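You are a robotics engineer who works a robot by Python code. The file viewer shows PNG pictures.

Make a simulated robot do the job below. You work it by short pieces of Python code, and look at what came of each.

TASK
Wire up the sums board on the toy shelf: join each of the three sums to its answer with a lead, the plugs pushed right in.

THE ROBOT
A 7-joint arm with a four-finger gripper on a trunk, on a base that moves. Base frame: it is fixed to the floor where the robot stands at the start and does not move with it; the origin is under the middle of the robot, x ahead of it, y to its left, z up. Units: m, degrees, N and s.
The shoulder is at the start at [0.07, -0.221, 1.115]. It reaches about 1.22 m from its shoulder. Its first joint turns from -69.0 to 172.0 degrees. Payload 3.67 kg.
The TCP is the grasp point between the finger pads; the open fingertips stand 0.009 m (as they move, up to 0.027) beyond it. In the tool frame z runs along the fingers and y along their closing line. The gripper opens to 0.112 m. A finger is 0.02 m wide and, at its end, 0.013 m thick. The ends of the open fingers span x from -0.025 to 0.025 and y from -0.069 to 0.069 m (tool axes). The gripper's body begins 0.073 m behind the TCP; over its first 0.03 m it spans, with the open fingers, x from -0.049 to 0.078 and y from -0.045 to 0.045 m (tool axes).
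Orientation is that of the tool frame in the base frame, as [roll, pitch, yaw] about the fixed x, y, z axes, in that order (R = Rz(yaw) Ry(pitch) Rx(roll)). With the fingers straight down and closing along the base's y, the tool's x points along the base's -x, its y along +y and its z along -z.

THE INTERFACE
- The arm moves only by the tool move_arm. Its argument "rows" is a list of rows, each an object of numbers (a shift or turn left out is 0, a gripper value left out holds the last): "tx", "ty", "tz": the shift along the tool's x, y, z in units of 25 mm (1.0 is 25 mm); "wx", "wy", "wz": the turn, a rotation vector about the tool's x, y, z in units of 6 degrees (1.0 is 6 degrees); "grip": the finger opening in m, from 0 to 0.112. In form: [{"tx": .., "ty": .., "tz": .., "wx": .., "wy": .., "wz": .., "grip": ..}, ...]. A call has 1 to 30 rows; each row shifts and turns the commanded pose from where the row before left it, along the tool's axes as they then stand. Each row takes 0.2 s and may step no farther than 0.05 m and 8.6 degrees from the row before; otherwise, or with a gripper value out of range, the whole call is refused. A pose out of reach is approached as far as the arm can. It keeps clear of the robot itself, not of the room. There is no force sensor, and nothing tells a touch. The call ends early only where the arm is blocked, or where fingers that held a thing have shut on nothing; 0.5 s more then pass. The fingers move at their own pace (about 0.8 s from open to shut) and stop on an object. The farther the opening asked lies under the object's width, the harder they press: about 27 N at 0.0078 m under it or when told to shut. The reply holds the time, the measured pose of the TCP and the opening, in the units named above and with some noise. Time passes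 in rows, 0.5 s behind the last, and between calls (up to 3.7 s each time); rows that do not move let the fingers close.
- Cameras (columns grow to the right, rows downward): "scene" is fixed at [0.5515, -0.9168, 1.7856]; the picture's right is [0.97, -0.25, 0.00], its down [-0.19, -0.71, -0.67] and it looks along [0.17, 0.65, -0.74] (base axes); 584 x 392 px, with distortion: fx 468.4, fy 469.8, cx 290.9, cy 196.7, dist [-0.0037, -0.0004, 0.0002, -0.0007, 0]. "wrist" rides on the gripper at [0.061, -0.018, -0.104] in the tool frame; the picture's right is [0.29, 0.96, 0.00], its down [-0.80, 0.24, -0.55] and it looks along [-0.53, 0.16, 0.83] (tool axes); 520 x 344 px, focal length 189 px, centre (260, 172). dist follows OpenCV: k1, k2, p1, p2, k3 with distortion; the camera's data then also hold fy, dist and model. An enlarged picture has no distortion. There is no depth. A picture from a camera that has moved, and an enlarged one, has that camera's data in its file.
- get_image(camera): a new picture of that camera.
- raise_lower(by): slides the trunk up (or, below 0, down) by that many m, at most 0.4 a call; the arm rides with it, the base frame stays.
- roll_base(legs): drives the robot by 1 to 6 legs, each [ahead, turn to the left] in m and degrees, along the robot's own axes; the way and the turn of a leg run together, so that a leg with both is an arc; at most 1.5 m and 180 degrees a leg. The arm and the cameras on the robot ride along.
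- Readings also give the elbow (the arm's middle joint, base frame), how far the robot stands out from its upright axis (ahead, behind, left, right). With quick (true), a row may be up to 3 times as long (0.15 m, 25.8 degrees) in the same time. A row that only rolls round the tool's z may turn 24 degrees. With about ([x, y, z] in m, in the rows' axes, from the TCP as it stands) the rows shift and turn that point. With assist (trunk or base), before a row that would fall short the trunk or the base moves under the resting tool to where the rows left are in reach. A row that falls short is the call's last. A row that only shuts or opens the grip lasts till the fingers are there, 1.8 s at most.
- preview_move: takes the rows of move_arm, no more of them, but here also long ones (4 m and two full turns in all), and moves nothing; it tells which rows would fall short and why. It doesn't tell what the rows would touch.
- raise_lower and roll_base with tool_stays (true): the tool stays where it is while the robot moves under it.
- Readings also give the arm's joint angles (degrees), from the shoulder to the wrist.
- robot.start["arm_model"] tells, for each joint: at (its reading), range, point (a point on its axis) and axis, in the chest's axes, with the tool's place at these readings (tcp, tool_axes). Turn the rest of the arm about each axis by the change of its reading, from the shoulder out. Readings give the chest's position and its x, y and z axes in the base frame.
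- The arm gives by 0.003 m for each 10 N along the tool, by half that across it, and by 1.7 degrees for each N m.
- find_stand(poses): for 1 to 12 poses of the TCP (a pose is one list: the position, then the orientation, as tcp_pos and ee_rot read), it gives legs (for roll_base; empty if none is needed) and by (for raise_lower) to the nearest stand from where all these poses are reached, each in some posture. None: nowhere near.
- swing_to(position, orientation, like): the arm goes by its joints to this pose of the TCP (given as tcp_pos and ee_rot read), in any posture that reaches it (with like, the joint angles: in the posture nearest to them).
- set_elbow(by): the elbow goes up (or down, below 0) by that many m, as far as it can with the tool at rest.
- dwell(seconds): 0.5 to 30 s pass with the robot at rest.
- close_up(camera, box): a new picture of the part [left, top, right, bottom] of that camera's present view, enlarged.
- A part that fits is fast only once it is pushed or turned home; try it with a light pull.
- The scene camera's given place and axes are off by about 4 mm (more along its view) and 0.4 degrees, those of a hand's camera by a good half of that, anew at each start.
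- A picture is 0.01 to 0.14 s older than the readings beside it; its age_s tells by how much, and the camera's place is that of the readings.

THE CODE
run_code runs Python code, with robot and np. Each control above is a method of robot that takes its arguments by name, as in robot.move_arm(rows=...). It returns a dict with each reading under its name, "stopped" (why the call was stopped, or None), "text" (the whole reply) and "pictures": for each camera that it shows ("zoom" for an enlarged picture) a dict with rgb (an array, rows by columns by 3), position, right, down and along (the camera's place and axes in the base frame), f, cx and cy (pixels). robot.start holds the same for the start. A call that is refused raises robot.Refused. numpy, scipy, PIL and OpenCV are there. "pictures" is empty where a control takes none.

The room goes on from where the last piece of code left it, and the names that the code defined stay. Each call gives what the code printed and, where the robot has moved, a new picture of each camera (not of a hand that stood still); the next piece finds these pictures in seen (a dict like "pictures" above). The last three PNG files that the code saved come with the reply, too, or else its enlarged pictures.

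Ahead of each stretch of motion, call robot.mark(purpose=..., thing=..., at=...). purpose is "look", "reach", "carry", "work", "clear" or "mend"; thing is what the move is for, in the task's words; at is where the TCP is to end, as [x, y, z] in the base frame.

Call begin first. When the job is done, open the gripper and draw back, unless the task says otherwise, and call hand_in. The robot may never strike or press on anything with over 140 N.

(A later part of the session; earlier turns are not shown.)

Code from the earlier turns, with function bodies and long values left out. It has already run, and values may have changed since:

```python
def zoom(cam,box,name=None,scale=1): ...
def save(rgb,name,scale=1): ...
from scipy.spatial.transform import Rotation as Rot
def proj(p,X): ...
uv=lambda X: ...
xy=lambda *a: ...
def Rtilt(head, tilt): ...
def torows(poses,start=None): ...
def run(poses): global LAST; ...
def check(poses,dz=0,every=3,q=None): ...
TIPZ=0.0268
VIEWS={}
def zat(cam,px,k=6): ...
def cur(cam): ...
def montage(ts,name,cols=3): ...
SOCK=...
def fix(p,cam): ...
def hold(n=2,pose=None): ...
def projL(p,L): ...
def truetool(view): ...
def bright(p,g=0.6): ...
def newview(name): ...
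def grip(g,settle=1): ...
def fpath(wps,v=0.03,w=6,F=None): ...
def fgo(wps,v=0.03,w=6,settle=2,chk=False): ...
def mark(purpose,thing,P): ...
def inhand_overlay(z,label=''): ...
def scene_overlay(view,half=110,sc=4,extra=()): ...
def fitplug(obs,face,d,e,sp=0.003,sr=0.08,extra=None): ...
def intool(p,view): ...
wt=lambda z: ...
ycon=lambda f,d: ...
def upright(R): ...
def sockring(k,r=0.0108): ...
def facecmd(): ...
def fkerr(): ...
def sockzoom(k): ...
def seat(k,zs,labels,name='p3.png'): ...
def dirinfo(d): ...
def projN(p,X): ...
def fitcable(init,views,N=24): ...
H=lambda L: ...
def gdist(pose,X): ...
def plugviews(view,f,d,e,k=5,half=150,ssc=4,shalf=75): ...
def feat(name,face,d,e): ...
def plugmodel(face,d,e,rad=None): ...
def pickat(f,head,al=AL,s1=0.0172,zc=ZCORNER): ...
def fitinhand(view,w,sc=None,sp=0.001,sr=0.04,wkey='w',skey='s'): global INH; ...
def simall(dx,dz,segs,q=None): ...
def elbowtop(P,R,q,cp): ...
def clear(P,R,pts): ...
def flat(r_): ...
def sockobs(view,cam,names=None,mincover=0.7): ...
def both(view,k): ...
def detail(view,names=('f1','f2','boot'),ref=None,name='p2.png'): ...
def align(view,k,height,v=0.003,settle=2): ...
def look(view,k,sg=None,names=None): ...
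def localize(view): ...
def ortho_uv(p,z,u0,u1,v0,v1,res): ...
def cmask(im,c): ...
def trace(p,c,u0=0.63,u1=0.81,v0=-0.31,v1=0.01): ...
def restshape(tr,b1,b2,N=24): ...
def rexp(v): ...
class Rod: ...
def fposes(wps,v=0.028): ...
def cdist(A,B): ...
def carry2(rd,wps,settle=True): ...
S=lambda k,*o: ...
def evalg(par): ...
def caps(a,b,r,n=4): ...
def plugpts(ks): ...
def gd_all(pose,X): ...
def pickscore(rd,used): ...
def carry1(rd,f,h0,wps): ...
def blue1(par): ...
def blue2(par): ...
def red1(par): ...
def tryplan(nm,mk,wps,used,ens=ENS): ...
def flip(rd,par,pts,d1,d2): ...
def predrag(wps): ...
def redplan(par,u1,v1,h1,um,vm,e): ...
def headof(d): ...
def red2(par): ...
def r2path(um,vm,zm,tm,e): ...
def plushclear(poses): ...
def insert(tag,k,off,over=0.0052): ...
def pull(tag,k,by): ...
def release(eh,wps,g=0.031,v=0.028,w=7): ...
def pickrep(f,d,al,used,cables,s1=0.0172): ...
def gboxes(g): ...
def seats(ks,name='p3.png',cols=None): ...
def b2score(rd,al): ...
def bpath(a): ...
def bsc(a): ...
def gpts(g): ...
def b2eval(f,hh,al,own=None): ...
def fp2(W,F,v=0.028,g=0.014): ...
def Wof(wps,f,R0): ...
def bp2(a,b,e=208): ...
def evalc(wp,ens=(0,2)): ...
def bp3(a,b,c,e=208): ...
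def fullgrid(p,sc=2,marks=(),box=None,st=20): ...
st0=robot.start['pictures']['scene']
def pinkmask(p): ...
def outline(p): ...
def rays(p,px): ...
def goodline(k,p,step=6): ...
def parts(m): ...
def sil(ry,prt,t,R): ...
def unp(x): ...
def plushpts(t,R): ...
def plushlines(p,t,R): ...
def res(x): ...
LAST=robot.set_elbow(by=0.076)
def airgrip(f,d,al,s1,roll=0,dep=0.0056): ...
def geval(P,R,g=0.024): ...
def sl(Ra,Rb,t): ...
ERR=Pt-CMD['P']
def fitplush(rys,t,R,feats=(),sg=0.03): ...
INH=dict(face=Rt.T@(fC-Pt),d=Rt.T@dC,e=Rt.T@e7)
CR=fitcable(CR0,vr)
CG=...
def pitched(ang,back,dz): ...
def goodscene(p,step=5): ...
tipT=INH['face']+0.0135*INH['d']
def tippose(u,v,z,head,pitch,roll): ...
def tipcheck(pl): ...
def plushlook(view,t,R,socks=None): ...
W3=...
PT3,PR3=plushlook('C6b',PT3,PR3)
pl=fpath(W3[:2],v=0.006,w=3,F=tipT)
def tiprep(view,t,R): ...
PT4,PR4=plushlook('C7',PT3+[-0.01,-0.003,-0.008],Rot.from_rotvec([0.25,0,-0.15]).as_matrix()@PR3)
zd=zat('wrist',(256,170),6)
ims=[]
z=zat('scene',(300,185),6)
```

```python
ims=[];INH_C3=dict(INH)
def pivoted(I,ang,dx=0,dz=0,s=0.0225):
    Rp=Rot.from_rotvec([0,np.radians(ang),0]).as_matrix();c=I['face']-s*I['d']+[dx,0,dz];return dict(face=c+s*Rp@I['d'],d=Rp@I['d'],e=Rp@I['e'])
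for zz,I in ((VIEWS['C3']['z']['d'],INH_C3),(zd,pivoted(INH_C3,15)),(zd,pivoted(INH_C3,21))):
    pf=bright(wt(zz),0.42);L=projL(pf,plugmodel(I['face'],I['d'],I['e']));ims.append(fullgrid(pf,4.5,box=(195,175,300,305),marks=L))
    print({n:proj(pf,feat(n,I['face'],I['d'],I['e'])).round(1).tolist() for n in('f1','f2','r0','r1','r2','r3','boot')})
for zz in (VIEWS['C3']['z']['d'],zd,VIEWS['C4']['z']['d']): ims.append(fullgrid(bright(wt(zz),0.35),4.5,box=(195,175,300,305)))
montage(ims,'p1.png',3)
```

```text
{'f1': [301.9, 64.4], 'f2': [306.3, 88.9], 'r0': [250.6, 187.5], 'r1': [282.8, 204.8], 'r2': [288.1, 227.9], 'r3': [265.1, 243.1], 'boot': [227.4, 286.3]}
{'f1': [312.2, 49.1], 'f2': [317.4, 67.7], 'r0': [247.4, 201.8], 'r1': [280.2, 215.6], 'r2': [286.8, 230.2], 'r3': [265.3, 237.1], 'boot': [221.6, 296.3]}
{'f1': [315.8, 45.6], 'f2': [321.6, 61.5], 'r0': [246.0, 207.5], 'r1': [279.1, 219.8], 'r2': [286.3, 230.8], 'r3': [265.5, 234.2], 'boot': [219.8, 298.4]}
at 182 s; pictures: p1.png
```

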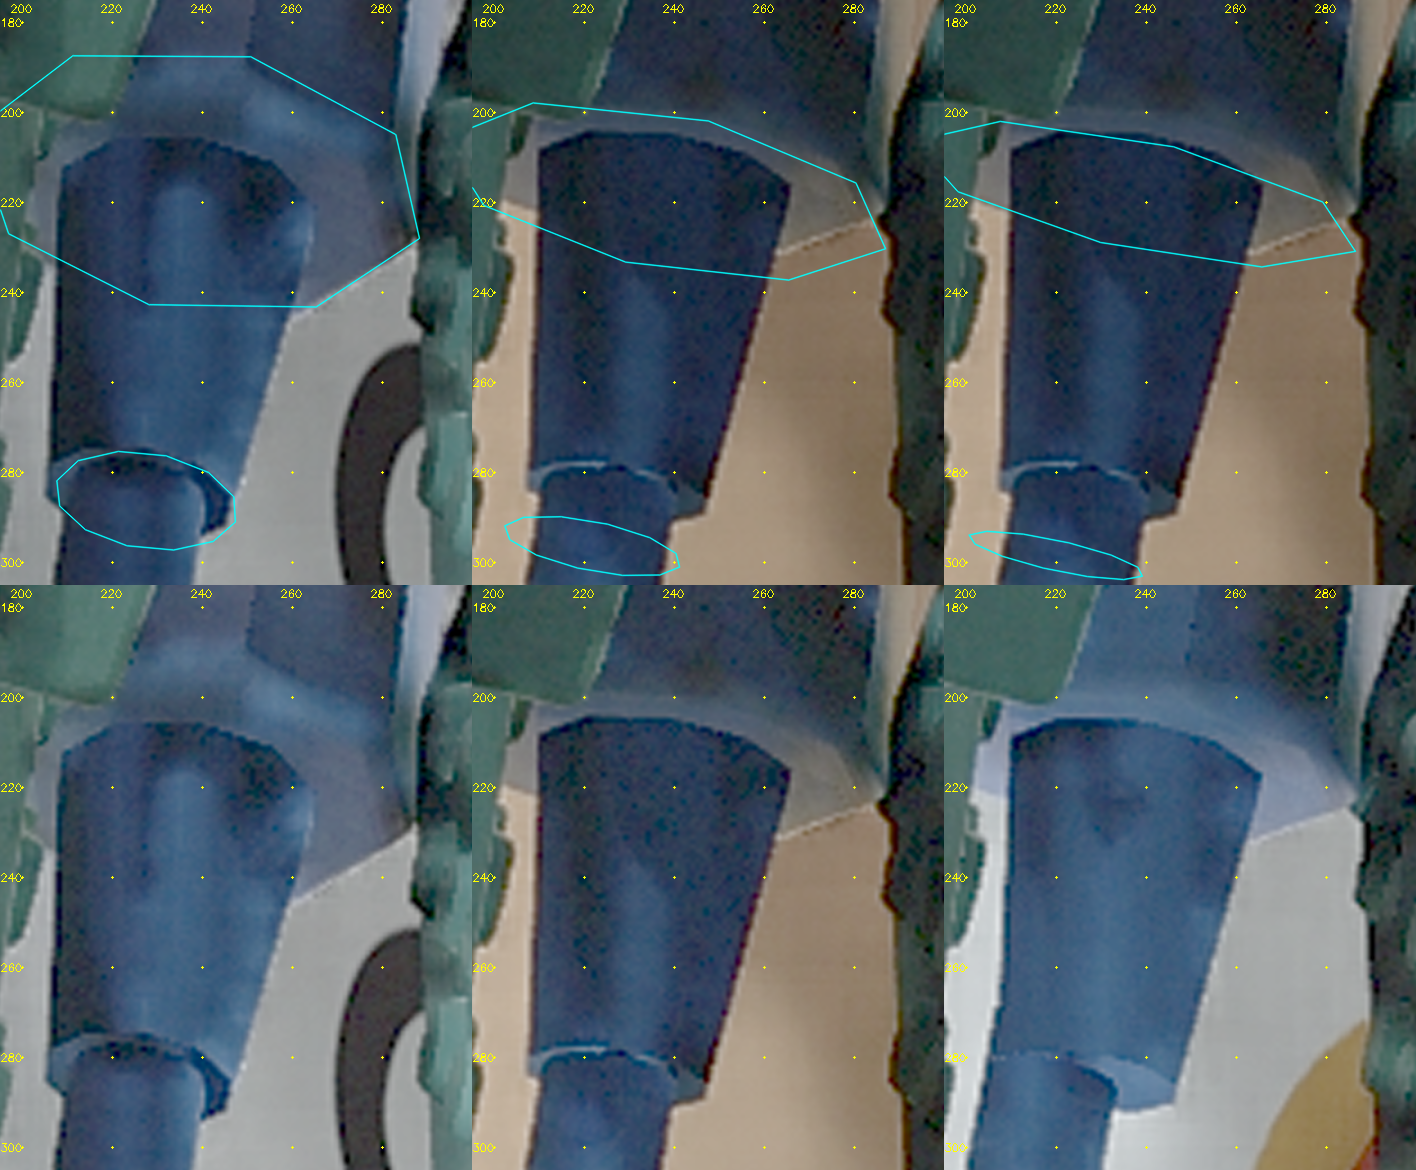

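```python
INH=pivoted(INH_C3,17,0.0006,0.001,s=0.0245)
fitinhand('C7',{'r2':(287,222.5),'r3':(265,231),'r1':(281,208.5),'r0':(248,195),'boot':(227.5,284.5)},None,0.001,0.05,wkey='d')
tipV=tipT.copy();tipT=INH['face']+0.0135*INH['d'];print(tipV,tipT,np.degrees(np.arccos(INH['d'][0])))
pl=fpath([tippose(0.738,-0.105,1.019,16.5,5,-18),tippose(0.722,-0.11,1.011,19,9,-12)],v=0.006,w=3,F=tipV);tipcheck(pl)
low=min((p[0]+ERR+gpts(0.0145)@p[1].T)[:,2].min() for p in pl);print('lowest',low);assert low>1.003
mark('mend','plush toy caught on the blue plug',pl[-1][0])
run(pl+hold(1,pl[-1]));fkerr()
PT5,PR5=plushlook('C8',PT4+[-0.018,-0.005,-0.006],Rot.from_rotvec([0.2,0,-0.1]).as_matrix()@PR4);tiprep('C8',PT5,PR5)
```

```text
res [ 0.3  0.2  0.6 -0.7  0.1 -0.4  0.6 -0.4 -1.7  2.1] sd [0.0005 0.0002 0.0007 0.0179 0.0184 0.0156]
{'face': array([-0.0085, -0.0004,  0.0418]), 'd': array([ 0.5705, -0.0046,  0.8213]), 'e': array([ 0.7887, -0.0111, -0.6147])}
[-0.0089 -0.      0.0555] [-0.0008 -0.0005  0.0528] 55.21243198184245
[ 0.749 -0.101  1.036] span 0.322 {'board': 0.024, 'plugs': 0.031, 'green': 0.013, 'red': 0.072} [ 0.781 -0.354  1.136] post 0.033 0.005
[ 0.745 -0.102  1.033] span 0.323 {'board': 0.024, 'plugs': 0.032, 'green': 0.014, 'red': 0.075} [ 0.779 -0.353  1.137] post 0.033 0.005
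[ 0.74  -0.103  1.03 ] span 0.323 {'board': 0.025, 'plugs': 0.034, 'green': 0.015, 'red': 0.079} [ 0.778 -0.352  1.138] post 0.033 0.005
[ 0.736 -0.105  1.027] span 0.323 {'board': 0.026, 'plugs': 0.036, 'green': 0.016, 'red': 0.082} [ 0.777 -0.351  1.14 ] post 0.033 0.005
[ 0.731 -0.106  1.025] span 0.324 {'board': 0.028, 'plugs': 0.038, 'green': 0.016, 'red': 0.085} [ 0.777 -0.349  1.143] post 0.035 0.005
[ 0.726 -0.107  1.022] span 0.324 {'board': 0.031, 'plugs': 0.039, 'green': 0.016, 'red': 0.088} [ 0.778 -0.346  1.147] post 0.038 0.005
[ 0.722 -0.109  1.02 ] span 0.325 {'board': 0.033, 'plugs': 0.041, 'green': 0.016, 'red': 0.091} [ 0.778 -0.343  1.15 ] post 0.04 0.005
[ 0.719 -0.109  1.019] span 0.325 {'board': 0.034, 'plugs': 0.042, 'green': 0.016, 'red': 0.092} [ 0.779 -0.341  1.152] post 0.042 0.005
lowest 1.0068993460379143
stopped: None | uvz [ 0.7321 -0.1549  1.045 ] err mm [-0.6  0.3  0.8] rot err [ 0.32 -0.09 -0.06] gap 0.0138
   q [125.9, 10.9, -19.2, 100.1, 61.3, -80.7, 6.4] elbow [ 0.5537 -0.2349  1.5659] chest [0.0006, -0.0012, 1.2944]
   fk-cmd mm [-2.4 -0.1  0.5] [ 0.3  -0.22  0.01]
plush at [0.808  0.0645 1.0147] shift [ 0.0007 -0.0147  0.0147] centre shift [-0.0122  0.0107  0.0109] turn [-16.8  -2.7  39.6] med res 5.11
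up [-0.1303  0.2381  0.9625] yaw 27.2 [('body', [0.799, 0.077, 1.068], 0.996), ('head', [0.776, 0.098, 1.169], 1.109), ('legF', [0.733, 0.082, 1.016], 0.993), ('legN', [0.775, 0.001, 1.042], 1.019)]
tip [ 0.7197 -0.1111  1.018 ] in plush [-0.1589 -0.1126 -0.0271] corner [-0.052  -0.1097 -0.0157]
at 185 s; pictures: scene, wrist, p3.png, p1.png, p2.png
```

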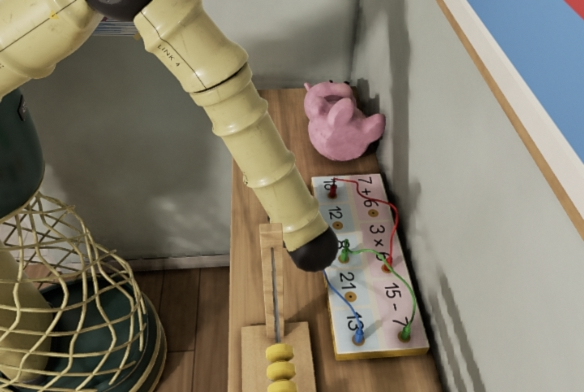

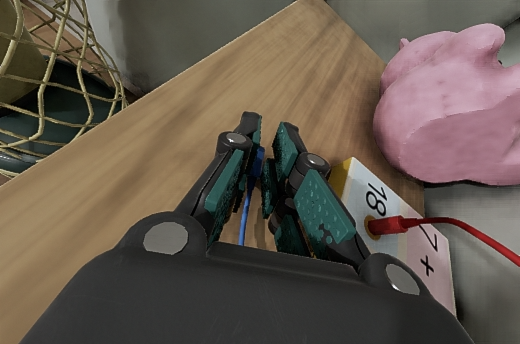

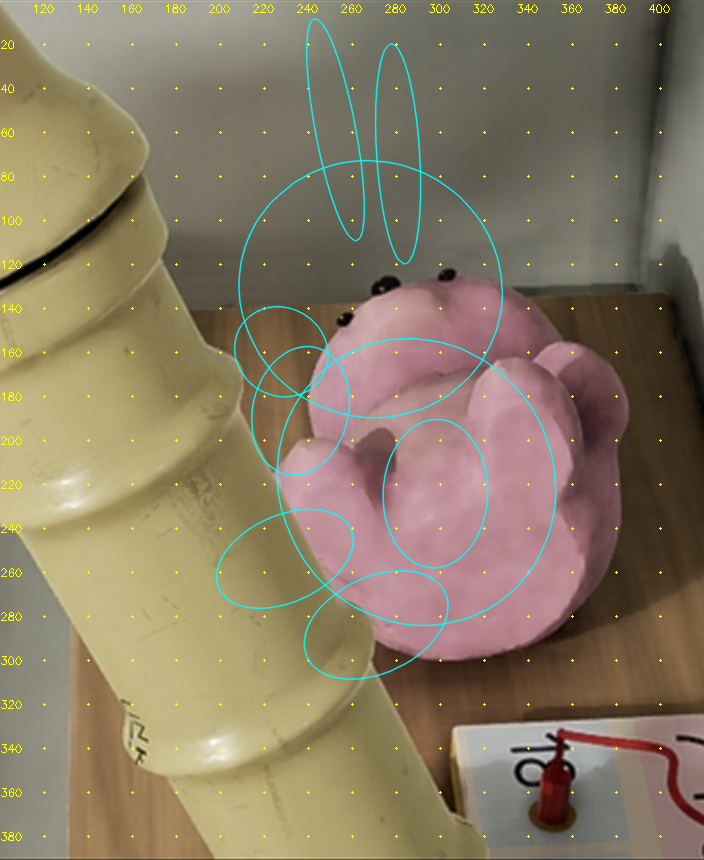

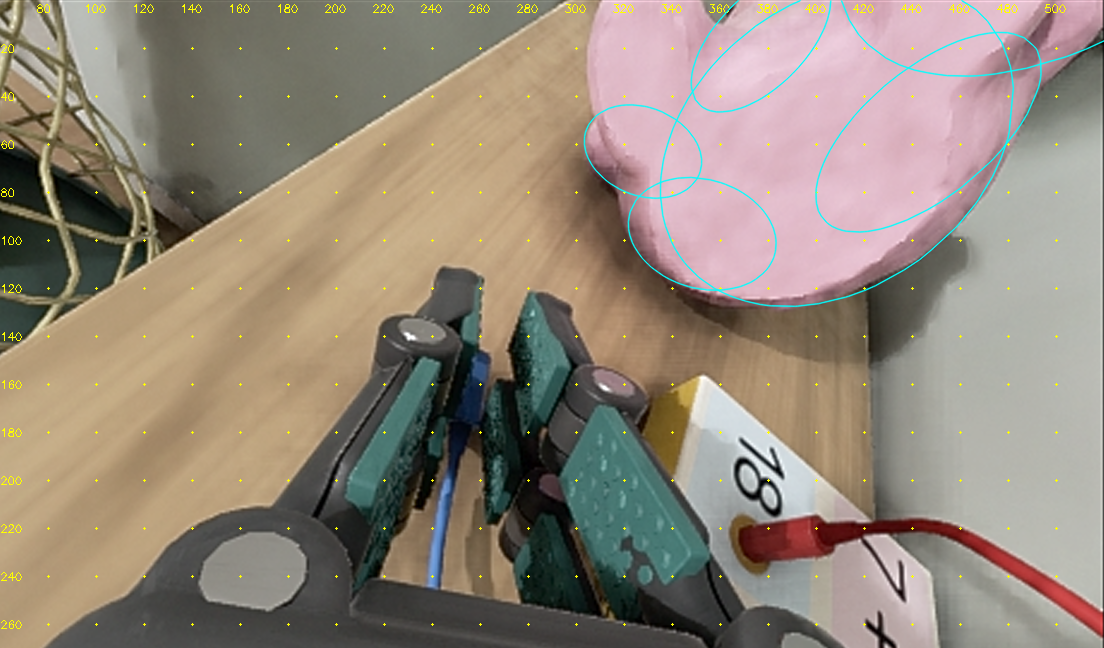

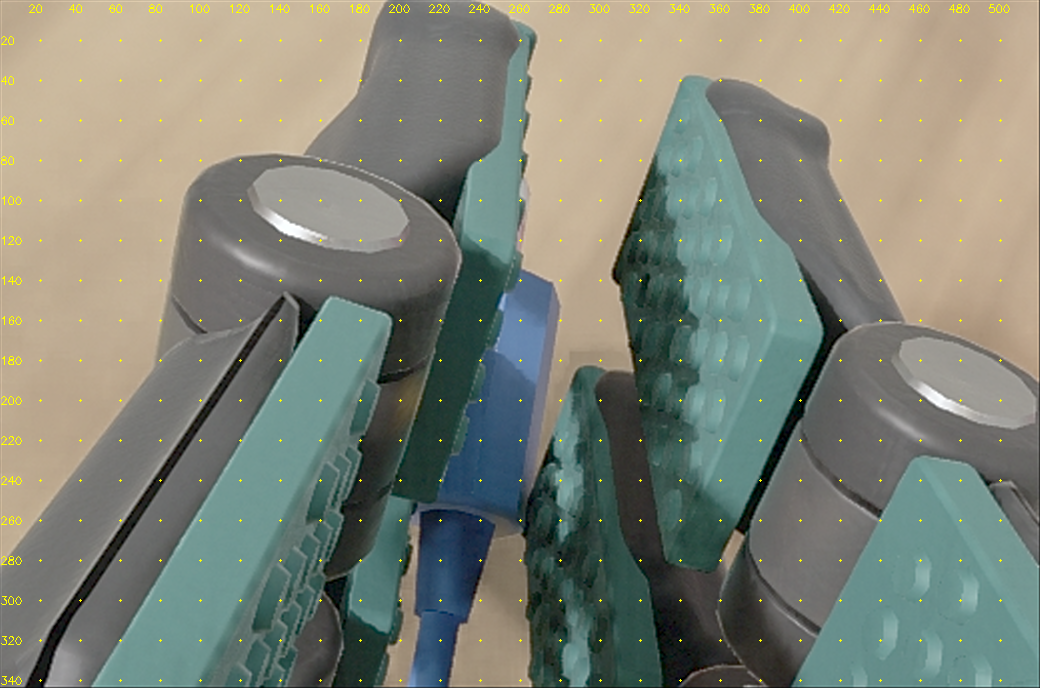

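```python
newview('C9');pfull=cur('scene');save(fullgrid(pfull,2),'p1.png')
z=zat('wrist',(256,164),6);VIEWS['C9']['z']['d']=z;pf=bright(wt(z),0.5)
print({n:proj(pf,feat(n,INH['face'],INH['d'],INH['e'])).round(1).tolist() for n in('f0','f1','f2','r2','r3','boot')})
save(fullgrid(pf,3.2,box=(185,0,345,344),marks=projL(pf,plugmodel(INH['face'],INH['d'],INH['e']))),'p2.png');save(fullgrid(VIEWS['C9']['full'],2),'p3.png')
```

```text
{'f0': [280.1, 63.5], 'f1': [310.0, 78.8], 'f2': [315.0, 97.5], 'r2': [287.4, 258.3], 'r3': [265.7, 265.7], 'boot': [224.0, 324.3]}
at 185 s; pictures: p1.png, p2.png, p3.png
```

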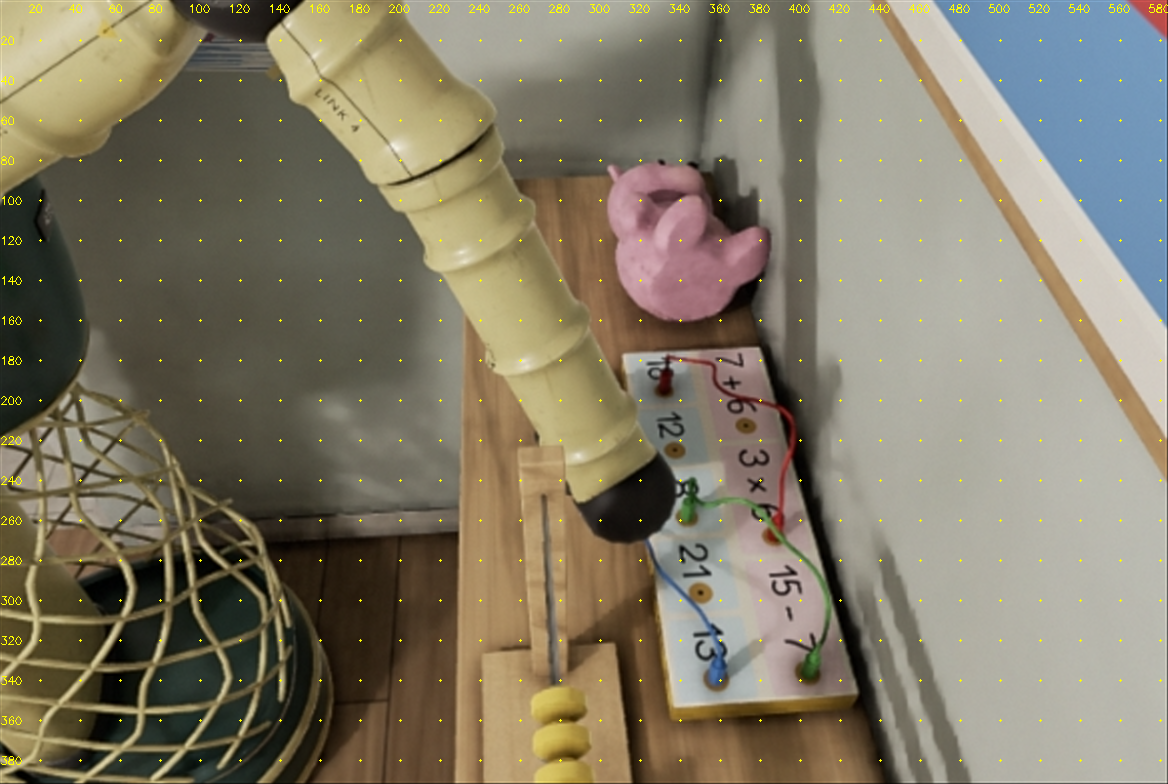

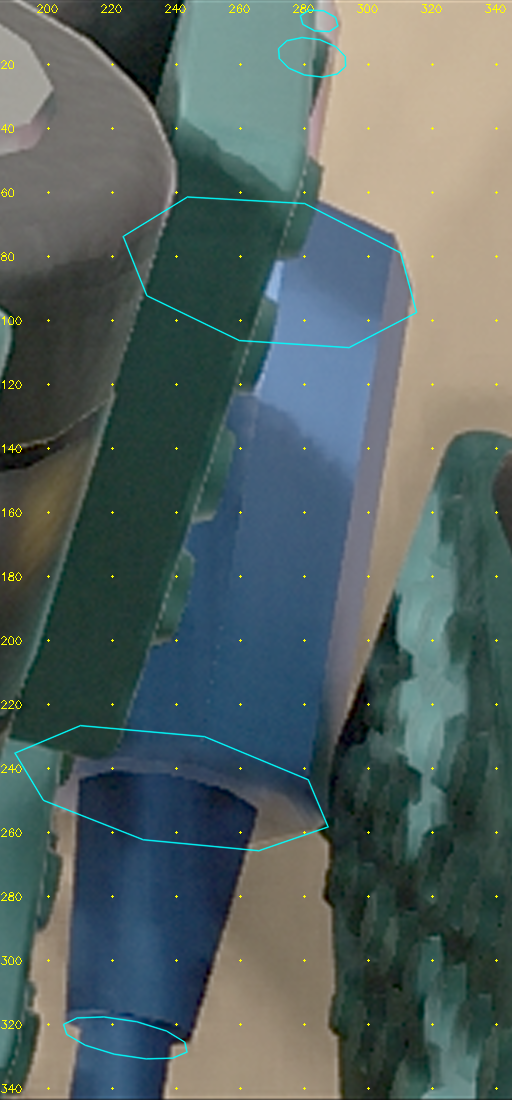

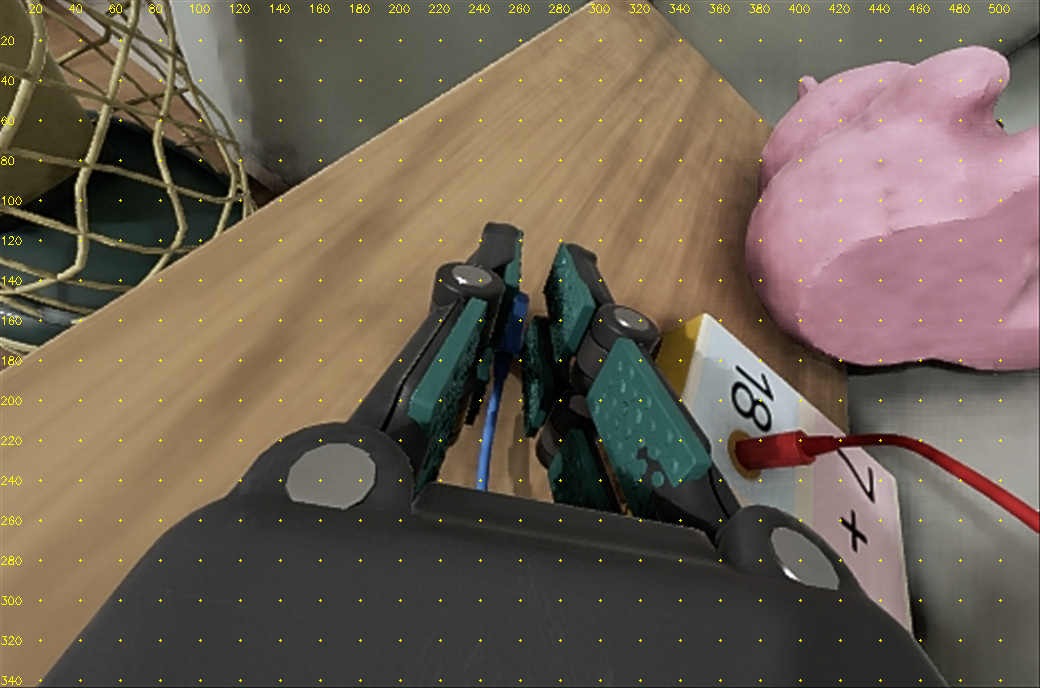

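```python
fitinhand('C9',{'f1':(308.5,73),'f2':(313.5,92),'r2':(287,258.5),'r3':(265,267),'r1':(281,245),'boot':(226,322)},None,0.001,0.06,wkey='d')
tipT=INH['face']+0.0135*INH['d'];ALB=np.degrees(np.arccos(INH['d'][0]));print(ALB,'corner',INH['d']@(INH['face']-[0.025,0,TIPZ]))
Rins=upright(Rtilt(12,ALB-90));print(uv(SOCK['7+6']))
W=[(xy(0.742,-0.135,1.075),Rtilt(16,52)),(xy(0.795,-0.183,1.172),Rtilt(13,34)),(xy(0.878,-0.197,1.198),Rtilt(13,6)),(xy(0.924,-0.186,1.145),Rtilt(15,-22)),(xy(S('7+6',0.0015,-0.002,0.055)),Rins),(xy(S('7+6',0.0018,-0.001,0.019)),Rins)]
pl=fpath(W,0.022,6);check(pl,every=2)
for nm,X in(('green',CG),('red',CR)): print(nm,[int(1000*gd_all(p,X).min()) for p in pl])
print('tip-red',[int(1000*np.linalg.norm(CR-(p[0]+p[1]@tipT),axis=1).min()) for p in pl])
print('span',[int(1000*np.linalg.norm(p[0]+p[1]@(INH['face']-0.036*INH['d'])-SOCK['13']-[0,0,.036])) for p in pl],set(p[2] for p in pl))
```

```text
res [-0.1  1.8  0.1  0.5  0.4 -0.6  0.7 -2.4  0.1 -0.3 -0.5  2.1] sd [0.0004 0.0001 0.0006 0.0139 0.015  0.0154]
{'face': array([-0.0074, -0.001 ,  0.0407]), 'd': array([ 0.6039, -0.0258,  0.7966]), 'e': array([ 0.7625, -0.0052, -0.647 ])}
52.849872273157274 corner -0.008487136647831664
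[ 0.9296 -0.1739  1.0292]
0 [ 0.735 -0.156  1.055] [127.  10. -20. 100.  61. -81.   9.] el [ 0.55 -0.23  1.57] {'post': 0.045, 'abacus': 0.051, 'wall': 0.147} 
2 [ 0.748 -0.16   1.099] [130.   5. -24. 100.  60. -81.  22.] el [ 0.53 -0.19  1.6 ] {'post': 0.061, 'abacus': 0.066, 'wall': 0.135} 
4 [ 0.762 -0.171  1.14 ] [134.   1. -27.  99.  59. -81.  27.] el [ 0.51 -0.16  1.63] {'post': 0.069, 'abacus': 0.074, 'wall': 0.126} 
6 [ 0.778 -0.187  1.181] [136.  -2. -30.  97.  57. -81.  31.] el [ 0.49 -0.14  1.65] {'post': 0.08, 'abacus': 0.089, 'wall': 0.116} 
8 [ 0.799 -0.199  1.209] [137.  -4. -33.  94.  55. -80.  35.] el [ 0.48 -0.12  1.65] {'post': 0.109, 'abacus': 0.121, 'wall': 0.103} 
10 [ 0.829 -0.199  1.227] [136.  -9. -36.  91.  52. -77.  39.] el [ 0.47 -0.07  1.64] {'post': 0.16, 'abacus': 0.169, 'wall': 0.081} 
12 [ 0.865 -0.197  1.238] [133. -14. -40.  86.  49. -74.  44.] el [ 0.47 -0.03  1.62] {'post': 0.202, 'abacus': 0.209, 'wall': 0.055} 
14 [ 0.89  -0.189  1.235] [130. -19. -43.  83.  46. -70.  47.] el [0.47 0.01 1.6 ] {'post': 0.235, 'abacus': 0.242, 'wall': 0.04} 
16 [ 0.909 -0.176  1.211] [127. -23. -43.  82.  40. -63.  53.] el [0.48 0.04 1.57] {'post': 0.268, 'abacus': 0.274, 'wall': 0.03} SHORT
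18 [ 0.92  -0.163  1.177] [127. -23. -35.  82.  23. -53.  67.] el [0.47 0.05 1.57] {'post': 0.286, 'abacus': 0.291, 'wall': 0.024} SHORT
20 [ 0.924 -0.15   1.132] [125. -23. -28.  82.   4. -48.  87.] el [0.48 0.05 1.55] {'post': 0.299, 'abacus': 0.305, 'wall': 0.022} SHORT
22 [ 0.925 -0.145  1.087] [122. -23. -26.  81.  -5. -46.  97.] el [0.5  0.06 1.53] {'post': 0.304, 'abacus': 0.309, 'wall': 0.022} 
23 [ 0.925 -0.145  1.076] [121. -23. -26.  81.  -5. -45.  98.] el [0.5  0.06 1.52] {'post': 0.304, 'abacus': 0.309, 'wall': 0.022} 
green [17, 32, 48, 64, 78, 90, 103, 115, 121, 123, 123, 123, 125, 129, 131, 131, 129, 127, 126, 125, 124, 122, 118, 117]
red [85, 74, 67, 63, 63, 66, 71, 72, 67, 62, 54, 53, 55, 57, 55, 50, 45, 35, 24, 22, 25, 26, 23, 25]
tip-red [131, 121, 113, 105, 97, 91, 90, 90, 88, 84, 74, 63, 55, 52, 48, 41, 37, 37, 42, 50, 65, 80, 96, 104]
span [318, 311, 304, 297, 290, 283, 277, 273, 270, 271, 272, 275, 280, 284, 288, 290, 292, 293, 293, 294, 294, 294, 292, 291] {0.005}
at 185 s; pictures: none, as the robot has not moved
```

```python
W[4]=(xy(S('7+6',0.0015,-0.002,0.04)),Rins)
pl=fpath(W[:5],0.022,6);print(robot.preview_move(rows=torows(pl))['text'][:200])
mark('carry','other plug of the blue lead, to 7+6',SOCK['7+6']-Rins@INH['face'])
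run(pl+hold(1,pl[-1]));fkerr()
off=look('D0','7+6',np.array([.002]*3+[.003]*3))
save(fullgrid(bright(fix(zoom('scene',[290,150,450,360]),'scene'),0.8),2.4,box=(130,0,460,391)),'p2.png');seats(['13','8','15-7','18','3x6'],cols=3)
```

```text
every row is in reach
stopped: None | uvz [ 0.923  -0.1435  1.0991] err mm [-2.1  2.5  1.9] rot err [-0.38  0.16 -0.17] gap 0.0138
   q [127.7, -7.8, -4.1, 82.0, -38.0, -52.1, 117.8] elbow [ 0.519  -0.0589  1.5821] chest [-0.0003, -0.0006, 1.2956]
   fk-cmd mm [-3.6  3.6  0.3] [-0.4   0.11 -0.2 ]
D0 12 [259.3 174. ] r 0.0109 cover 1.00 used
D0 8 [259.6 175.3] r 0.0110 cover 0.81 used
D0 21 [259.6 173.3] r 0.0107 cover 0.61 used
D0 13 [256.3 173.3] r 0.0108 cover 0.78 used
D0 7+6 [258.4 174.9] r 0.0111 cover 0.86 used
   loc [-1.2  1.8  1.1  1.2  0.2 -0.1] res [-0.3  0.2  0.3 -0.3 -0.7 -0.2  0.5  0.2  0.2  0. ]
tip-socket mm [-1.53  1.64 27.48] dir [ 0.0018  0.0039 -1.    ]
wrist {'tip': [268.4, 46.2], 'f0': [265.2, 98.2], 'f1': [290.8, 110.4], 'f2': [295.2, 125.1], 'f4': [248.1, 131.9], 'boot': [220.4, 322.0]}
scene {'tip': [285.4, 221.6], 'f0': [282.9, 182.0], 'f1': [298.0, 183.2], 'f2': [308.8, 191.9], 'f4': [298.5, 210.1], 'boot': [305.4, 124.9]}
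at 194 s; pictures: scene, wrist, p1.png, p2.png, p3.png
```

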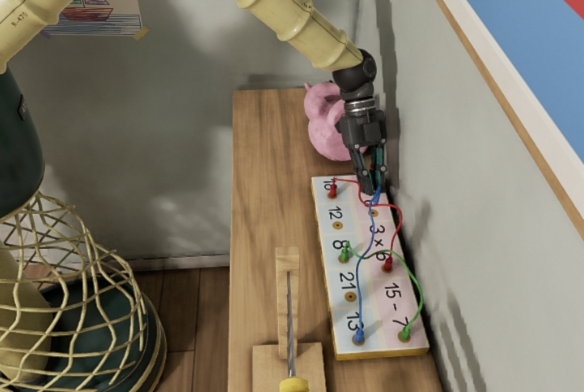

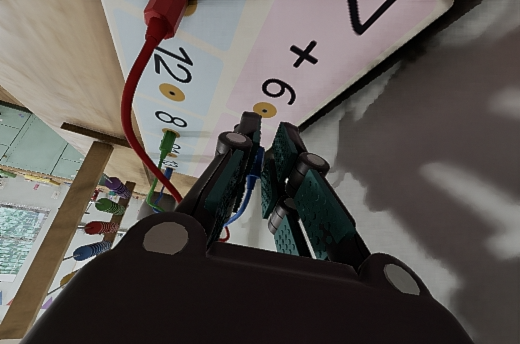

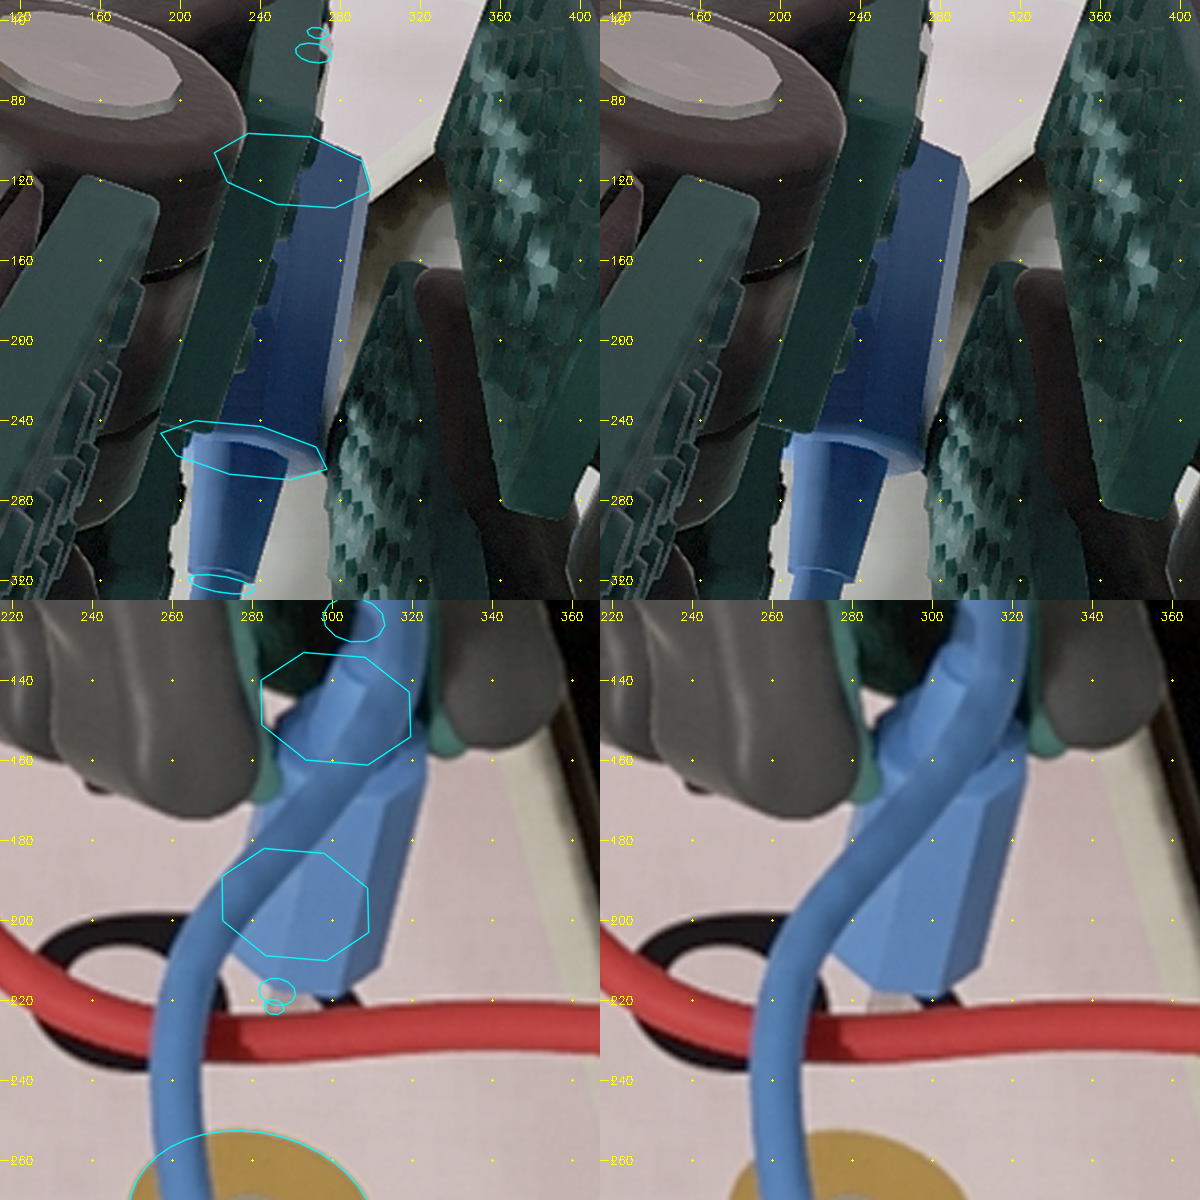

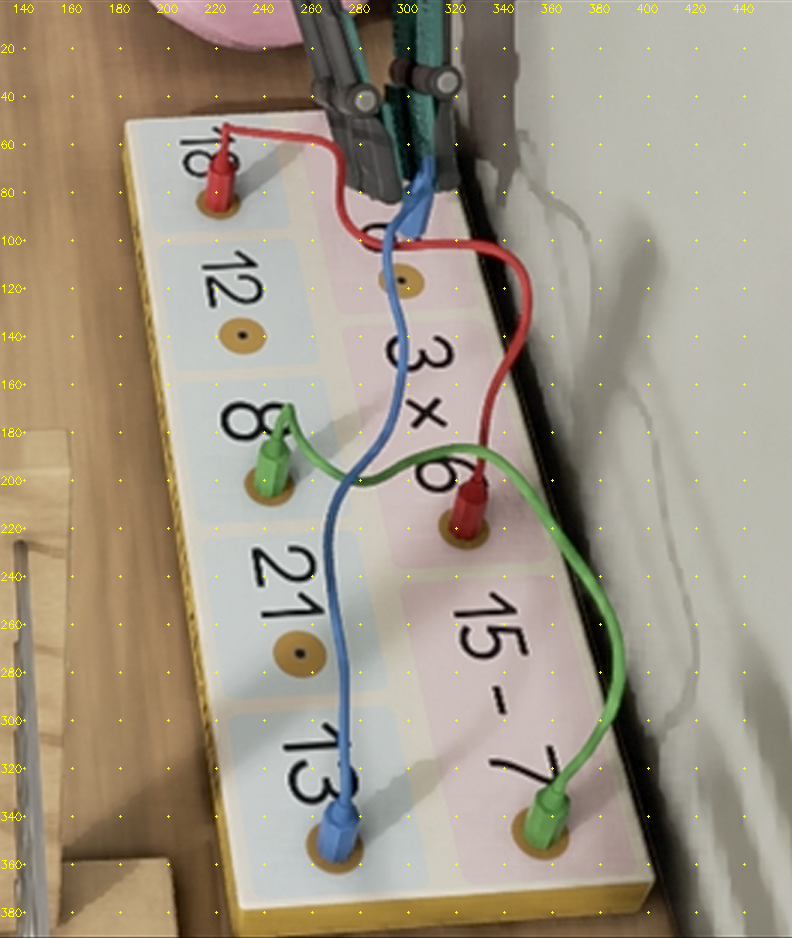

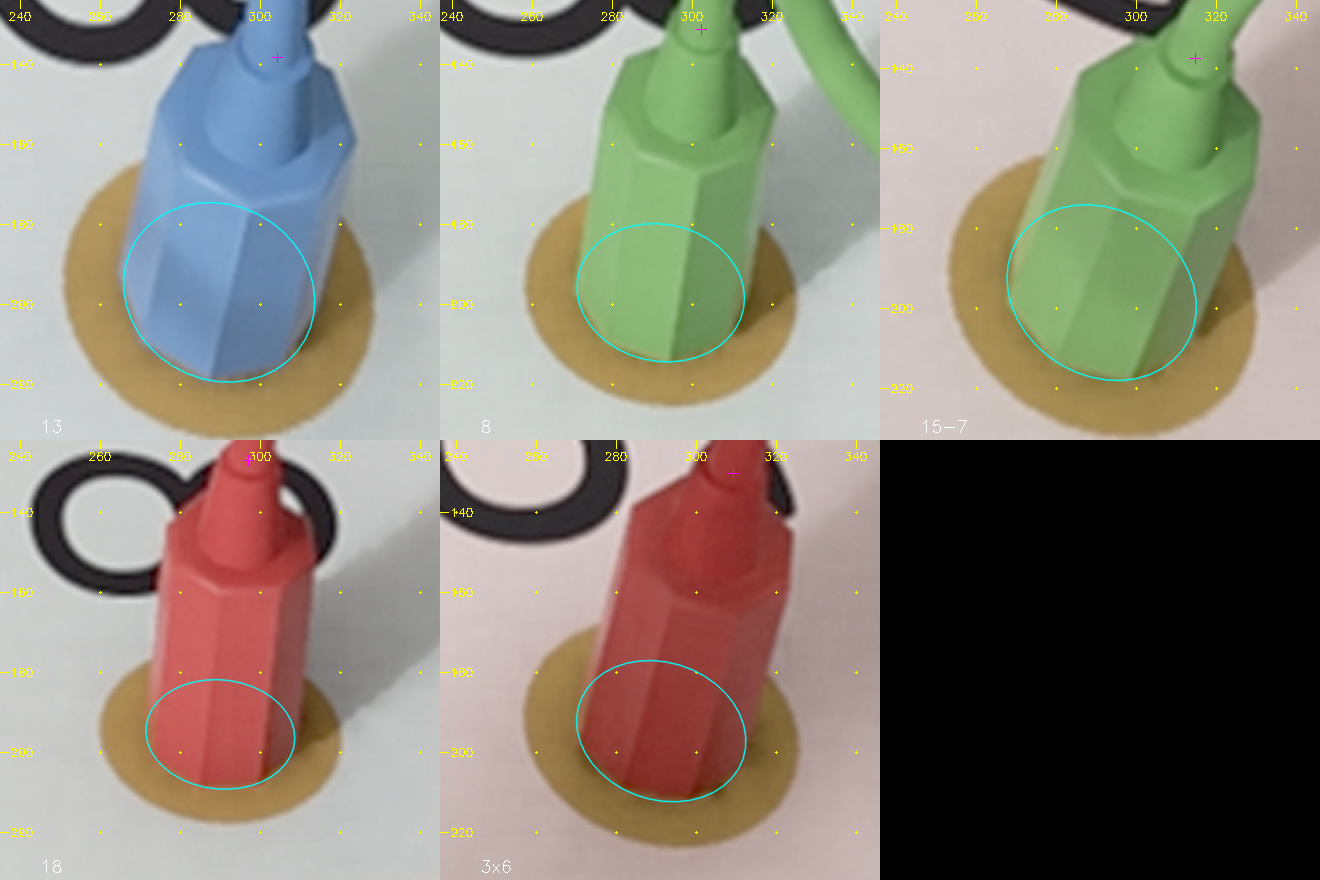

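```python
off=look('D1','7+6',np.array([.002]*3+[.003]*3))
now=cur('scene');montage([fullgrid(p,3.2,box=(215,205,345,392),st=10) for p in (st0,pfull,now)],'p2.png',3);print(LAST['text'])
```

```text
D1 12 [258.4 174.4] r 0.0109 cover 1.00 used
D1 8 [259.6 175.3] r 0.0110 cover 0.81 used
D1 21 [259.6 173.3] r 0.0107 cover 0.61 used
D1 13 [259.3 173.4] r 0.0108 cover 0.78 used
D1 7+6 [261.3 174.9] r 0.0111 cover 0.86 used
   loc [-1.1  1.8  0.8  0.5 -0.2  0.2] res [-0.   0.  -0.  -0.1 -0.7 -0.1  0.7  0.1  0.1  0.1]
tip-socket mm [-1.47  1.53 27.35] dir [ 0.0022  0.0034 -1.    ]
wrist {'tip': [268.4, 46.2], 'f0': [265.2, 98.2], 'f1': [290.8, 110.4], 'f2': [295.2, 125.1], 'f4': [248.1, 131.9], 'boot': [220.4, 322.0]}
scene {'tip': [285.6, 222.1], 'f0': [283.1, 182.5], 'f1': [298.1, 183.7], 'f2': [308.9, 192.4], 'f4': [298.7, 210.5], 'boot': [305.5, 125.3]}
clock: 193.4
tcp_pos: [0.8819, -0.3078, 1.0991]
ee_rot: [177.9, 37.0, 90.7]
finger_gap: 0.0138
joint angles: [127.7, -7.8, -4.1, 82.0, -38.0, -52.1, 117.8]
elbow: [0.4998, -0.1516, 1.5821]
joints allow a turn about the tool's z of: [60.0, -300.0]
trunk travel left (down, up): [-0.743, 0.097]
robot x, y, heading: [0.0022, -0.0004, 0.1]
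stands out: [0.939, 0.28, 0.3, 0.344]
chest position: [-0.0003, -0.0006, 1.2956]
chest axes: [[1.0, 0.0, -0.0004], [0.0, 1.0, 0.0005], [0.0004, -0.0005, 1.0]]
at 194 s; pictures: p1.png, p2.png
```

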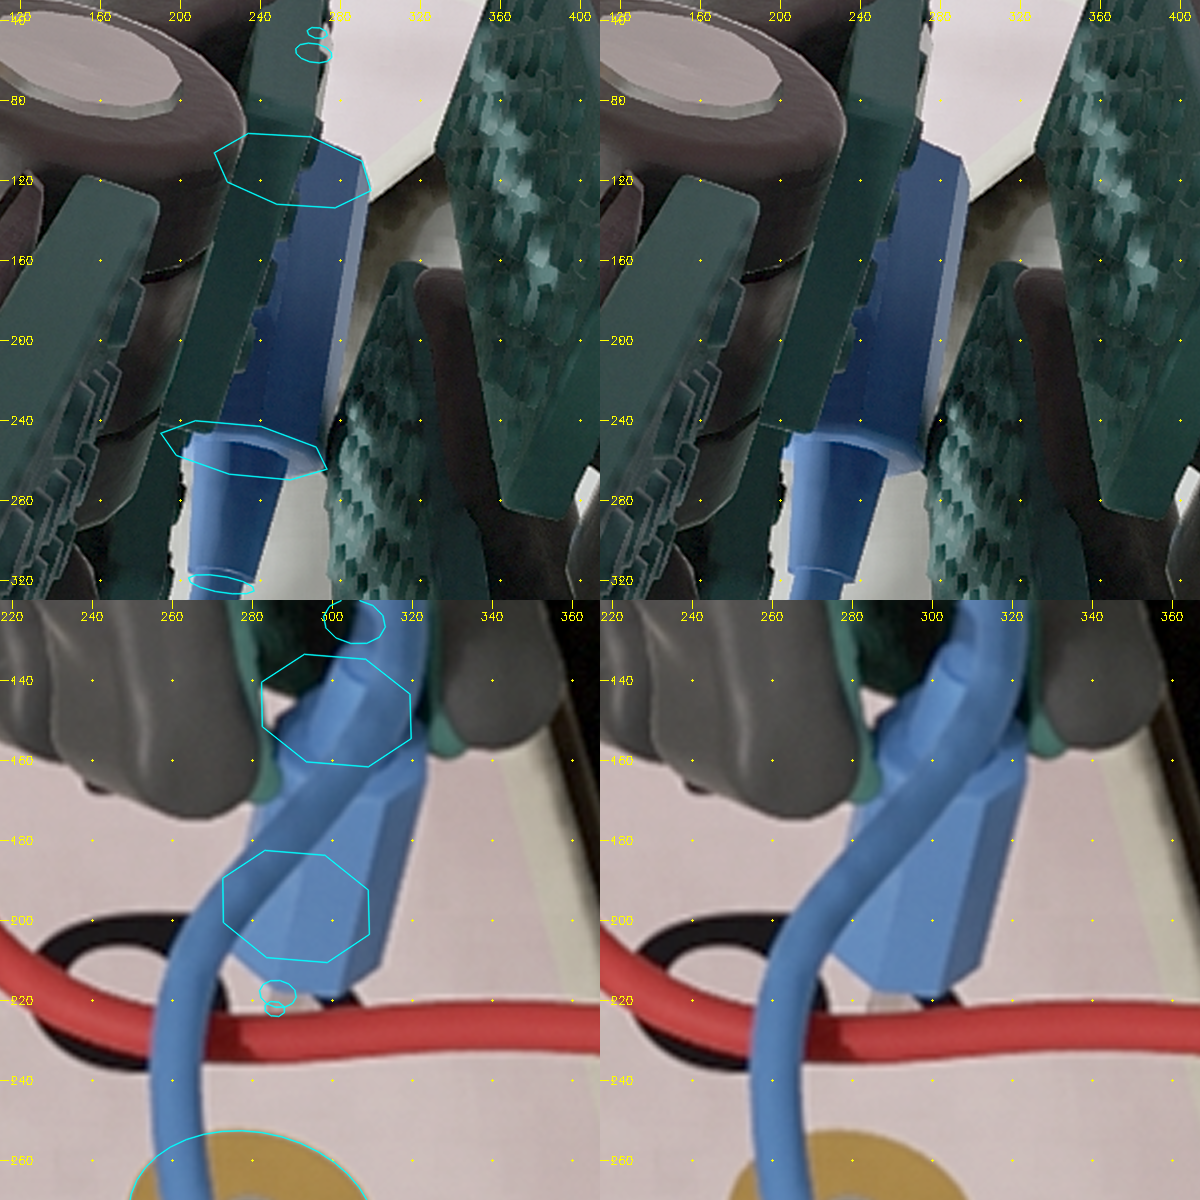

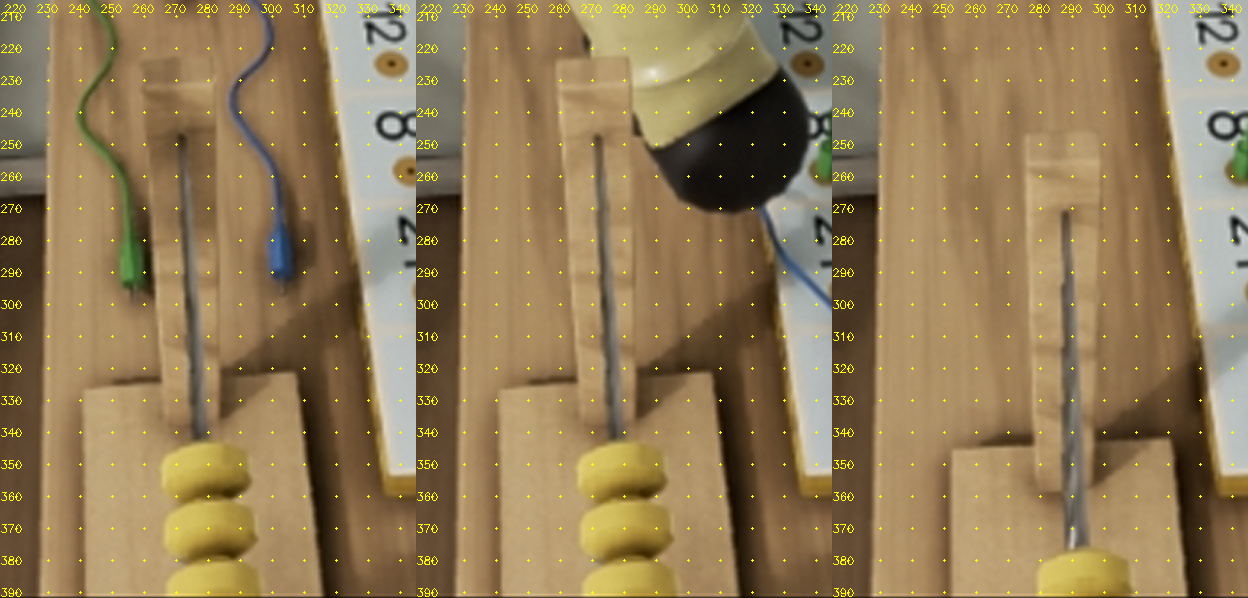

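```python
z=zat('wrist',(256,164),6);VIEWS['D1']['z']['d']=z
fitinhand('D1',{'f1':(308.5,75),'f2':(314,94),'r2':(287,258.5),'r3':(265,267),'r1':(281,245),'boot':(226,322)},{'f4':(301.5,218.5),'f3':(312,211),'f5':(285.5,217.5),'f6':(275,209),'r4':(313.5,168),'r3':(323.5,162),'boot':(309.5,134)},0.004,0.1,wkey='d')
tipT=INH['face']+0.0135*INH['d'];ALB=np.degrees(np.arccos(INH['d'][0]));eI=np.array([INH['d'][2],0,-INH['d'][0]]);cn=np.array([-0.025,0,TIPZ])
print(ALB,'corner',INH['d']@(INH['face']-[0.025,0,TIPZ]),'s1',INH['d']@(INH['face']-cn),'dep',eI@(INH['face']-cn))
pf=bright(wt(z),0.5);ps=bright(intool(VIEWS['D1']['z']['s'],'D1'),0.7);L=plugmodel(INH['face'],INH['d'],INH['e'])
pads=[[np.array([x,y,zz]) for x,zz in((-.025,0),(-.025,TIPZ),(-.005,TIPZ))] for y in(-.007,.007)]
montage([fullgrid(pf,3,box=(185,0,345,340),marks=projL(pf,L+pads)),fullgrid(ps,6,box=(260,90,340,260),marks=projL(ps,L+pads)),fullgrid(ps,6,box=(260,90,340,260))],'p1.png',3)
Pt,Rt=truetool('D1');print('tip-socket',uv(Pt+Rt@tipT-SOCK['7+6'])*1000,'dir',uv(Rt@INH['d']))
```

```text
res [-0.3  2.2 -0.6  0.4  0.1 -0.9  0.7 -3.1 -0.2 -0.  -0.3  1.3  0.4 -0.7  0.4 -0.5  0.8 -0.8  0.6 -1.  -0.3  0.5  0.1 -0.1  0.1 -0.6] sd [0.0002 0.0001 0.0002 0.0129 0.0118 0.0144]
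{'face': array([-0.0087, -0.0006,  0.0429]), 'd': array([ 0.6132, -0.0252,  0.7895]), 'e': array([ 0.7549, -0.0039, -0.6558])}
52.17901252151982 corner -0.007998461860176914 s1 0.022661360479013442 dep 0.0029827737731359287
tip-socket [-0.5342 -0.5639 26.429 ] dir [ 0.0002  0.0149 -0.9999]
at 194 s; pictures: p1.png
```

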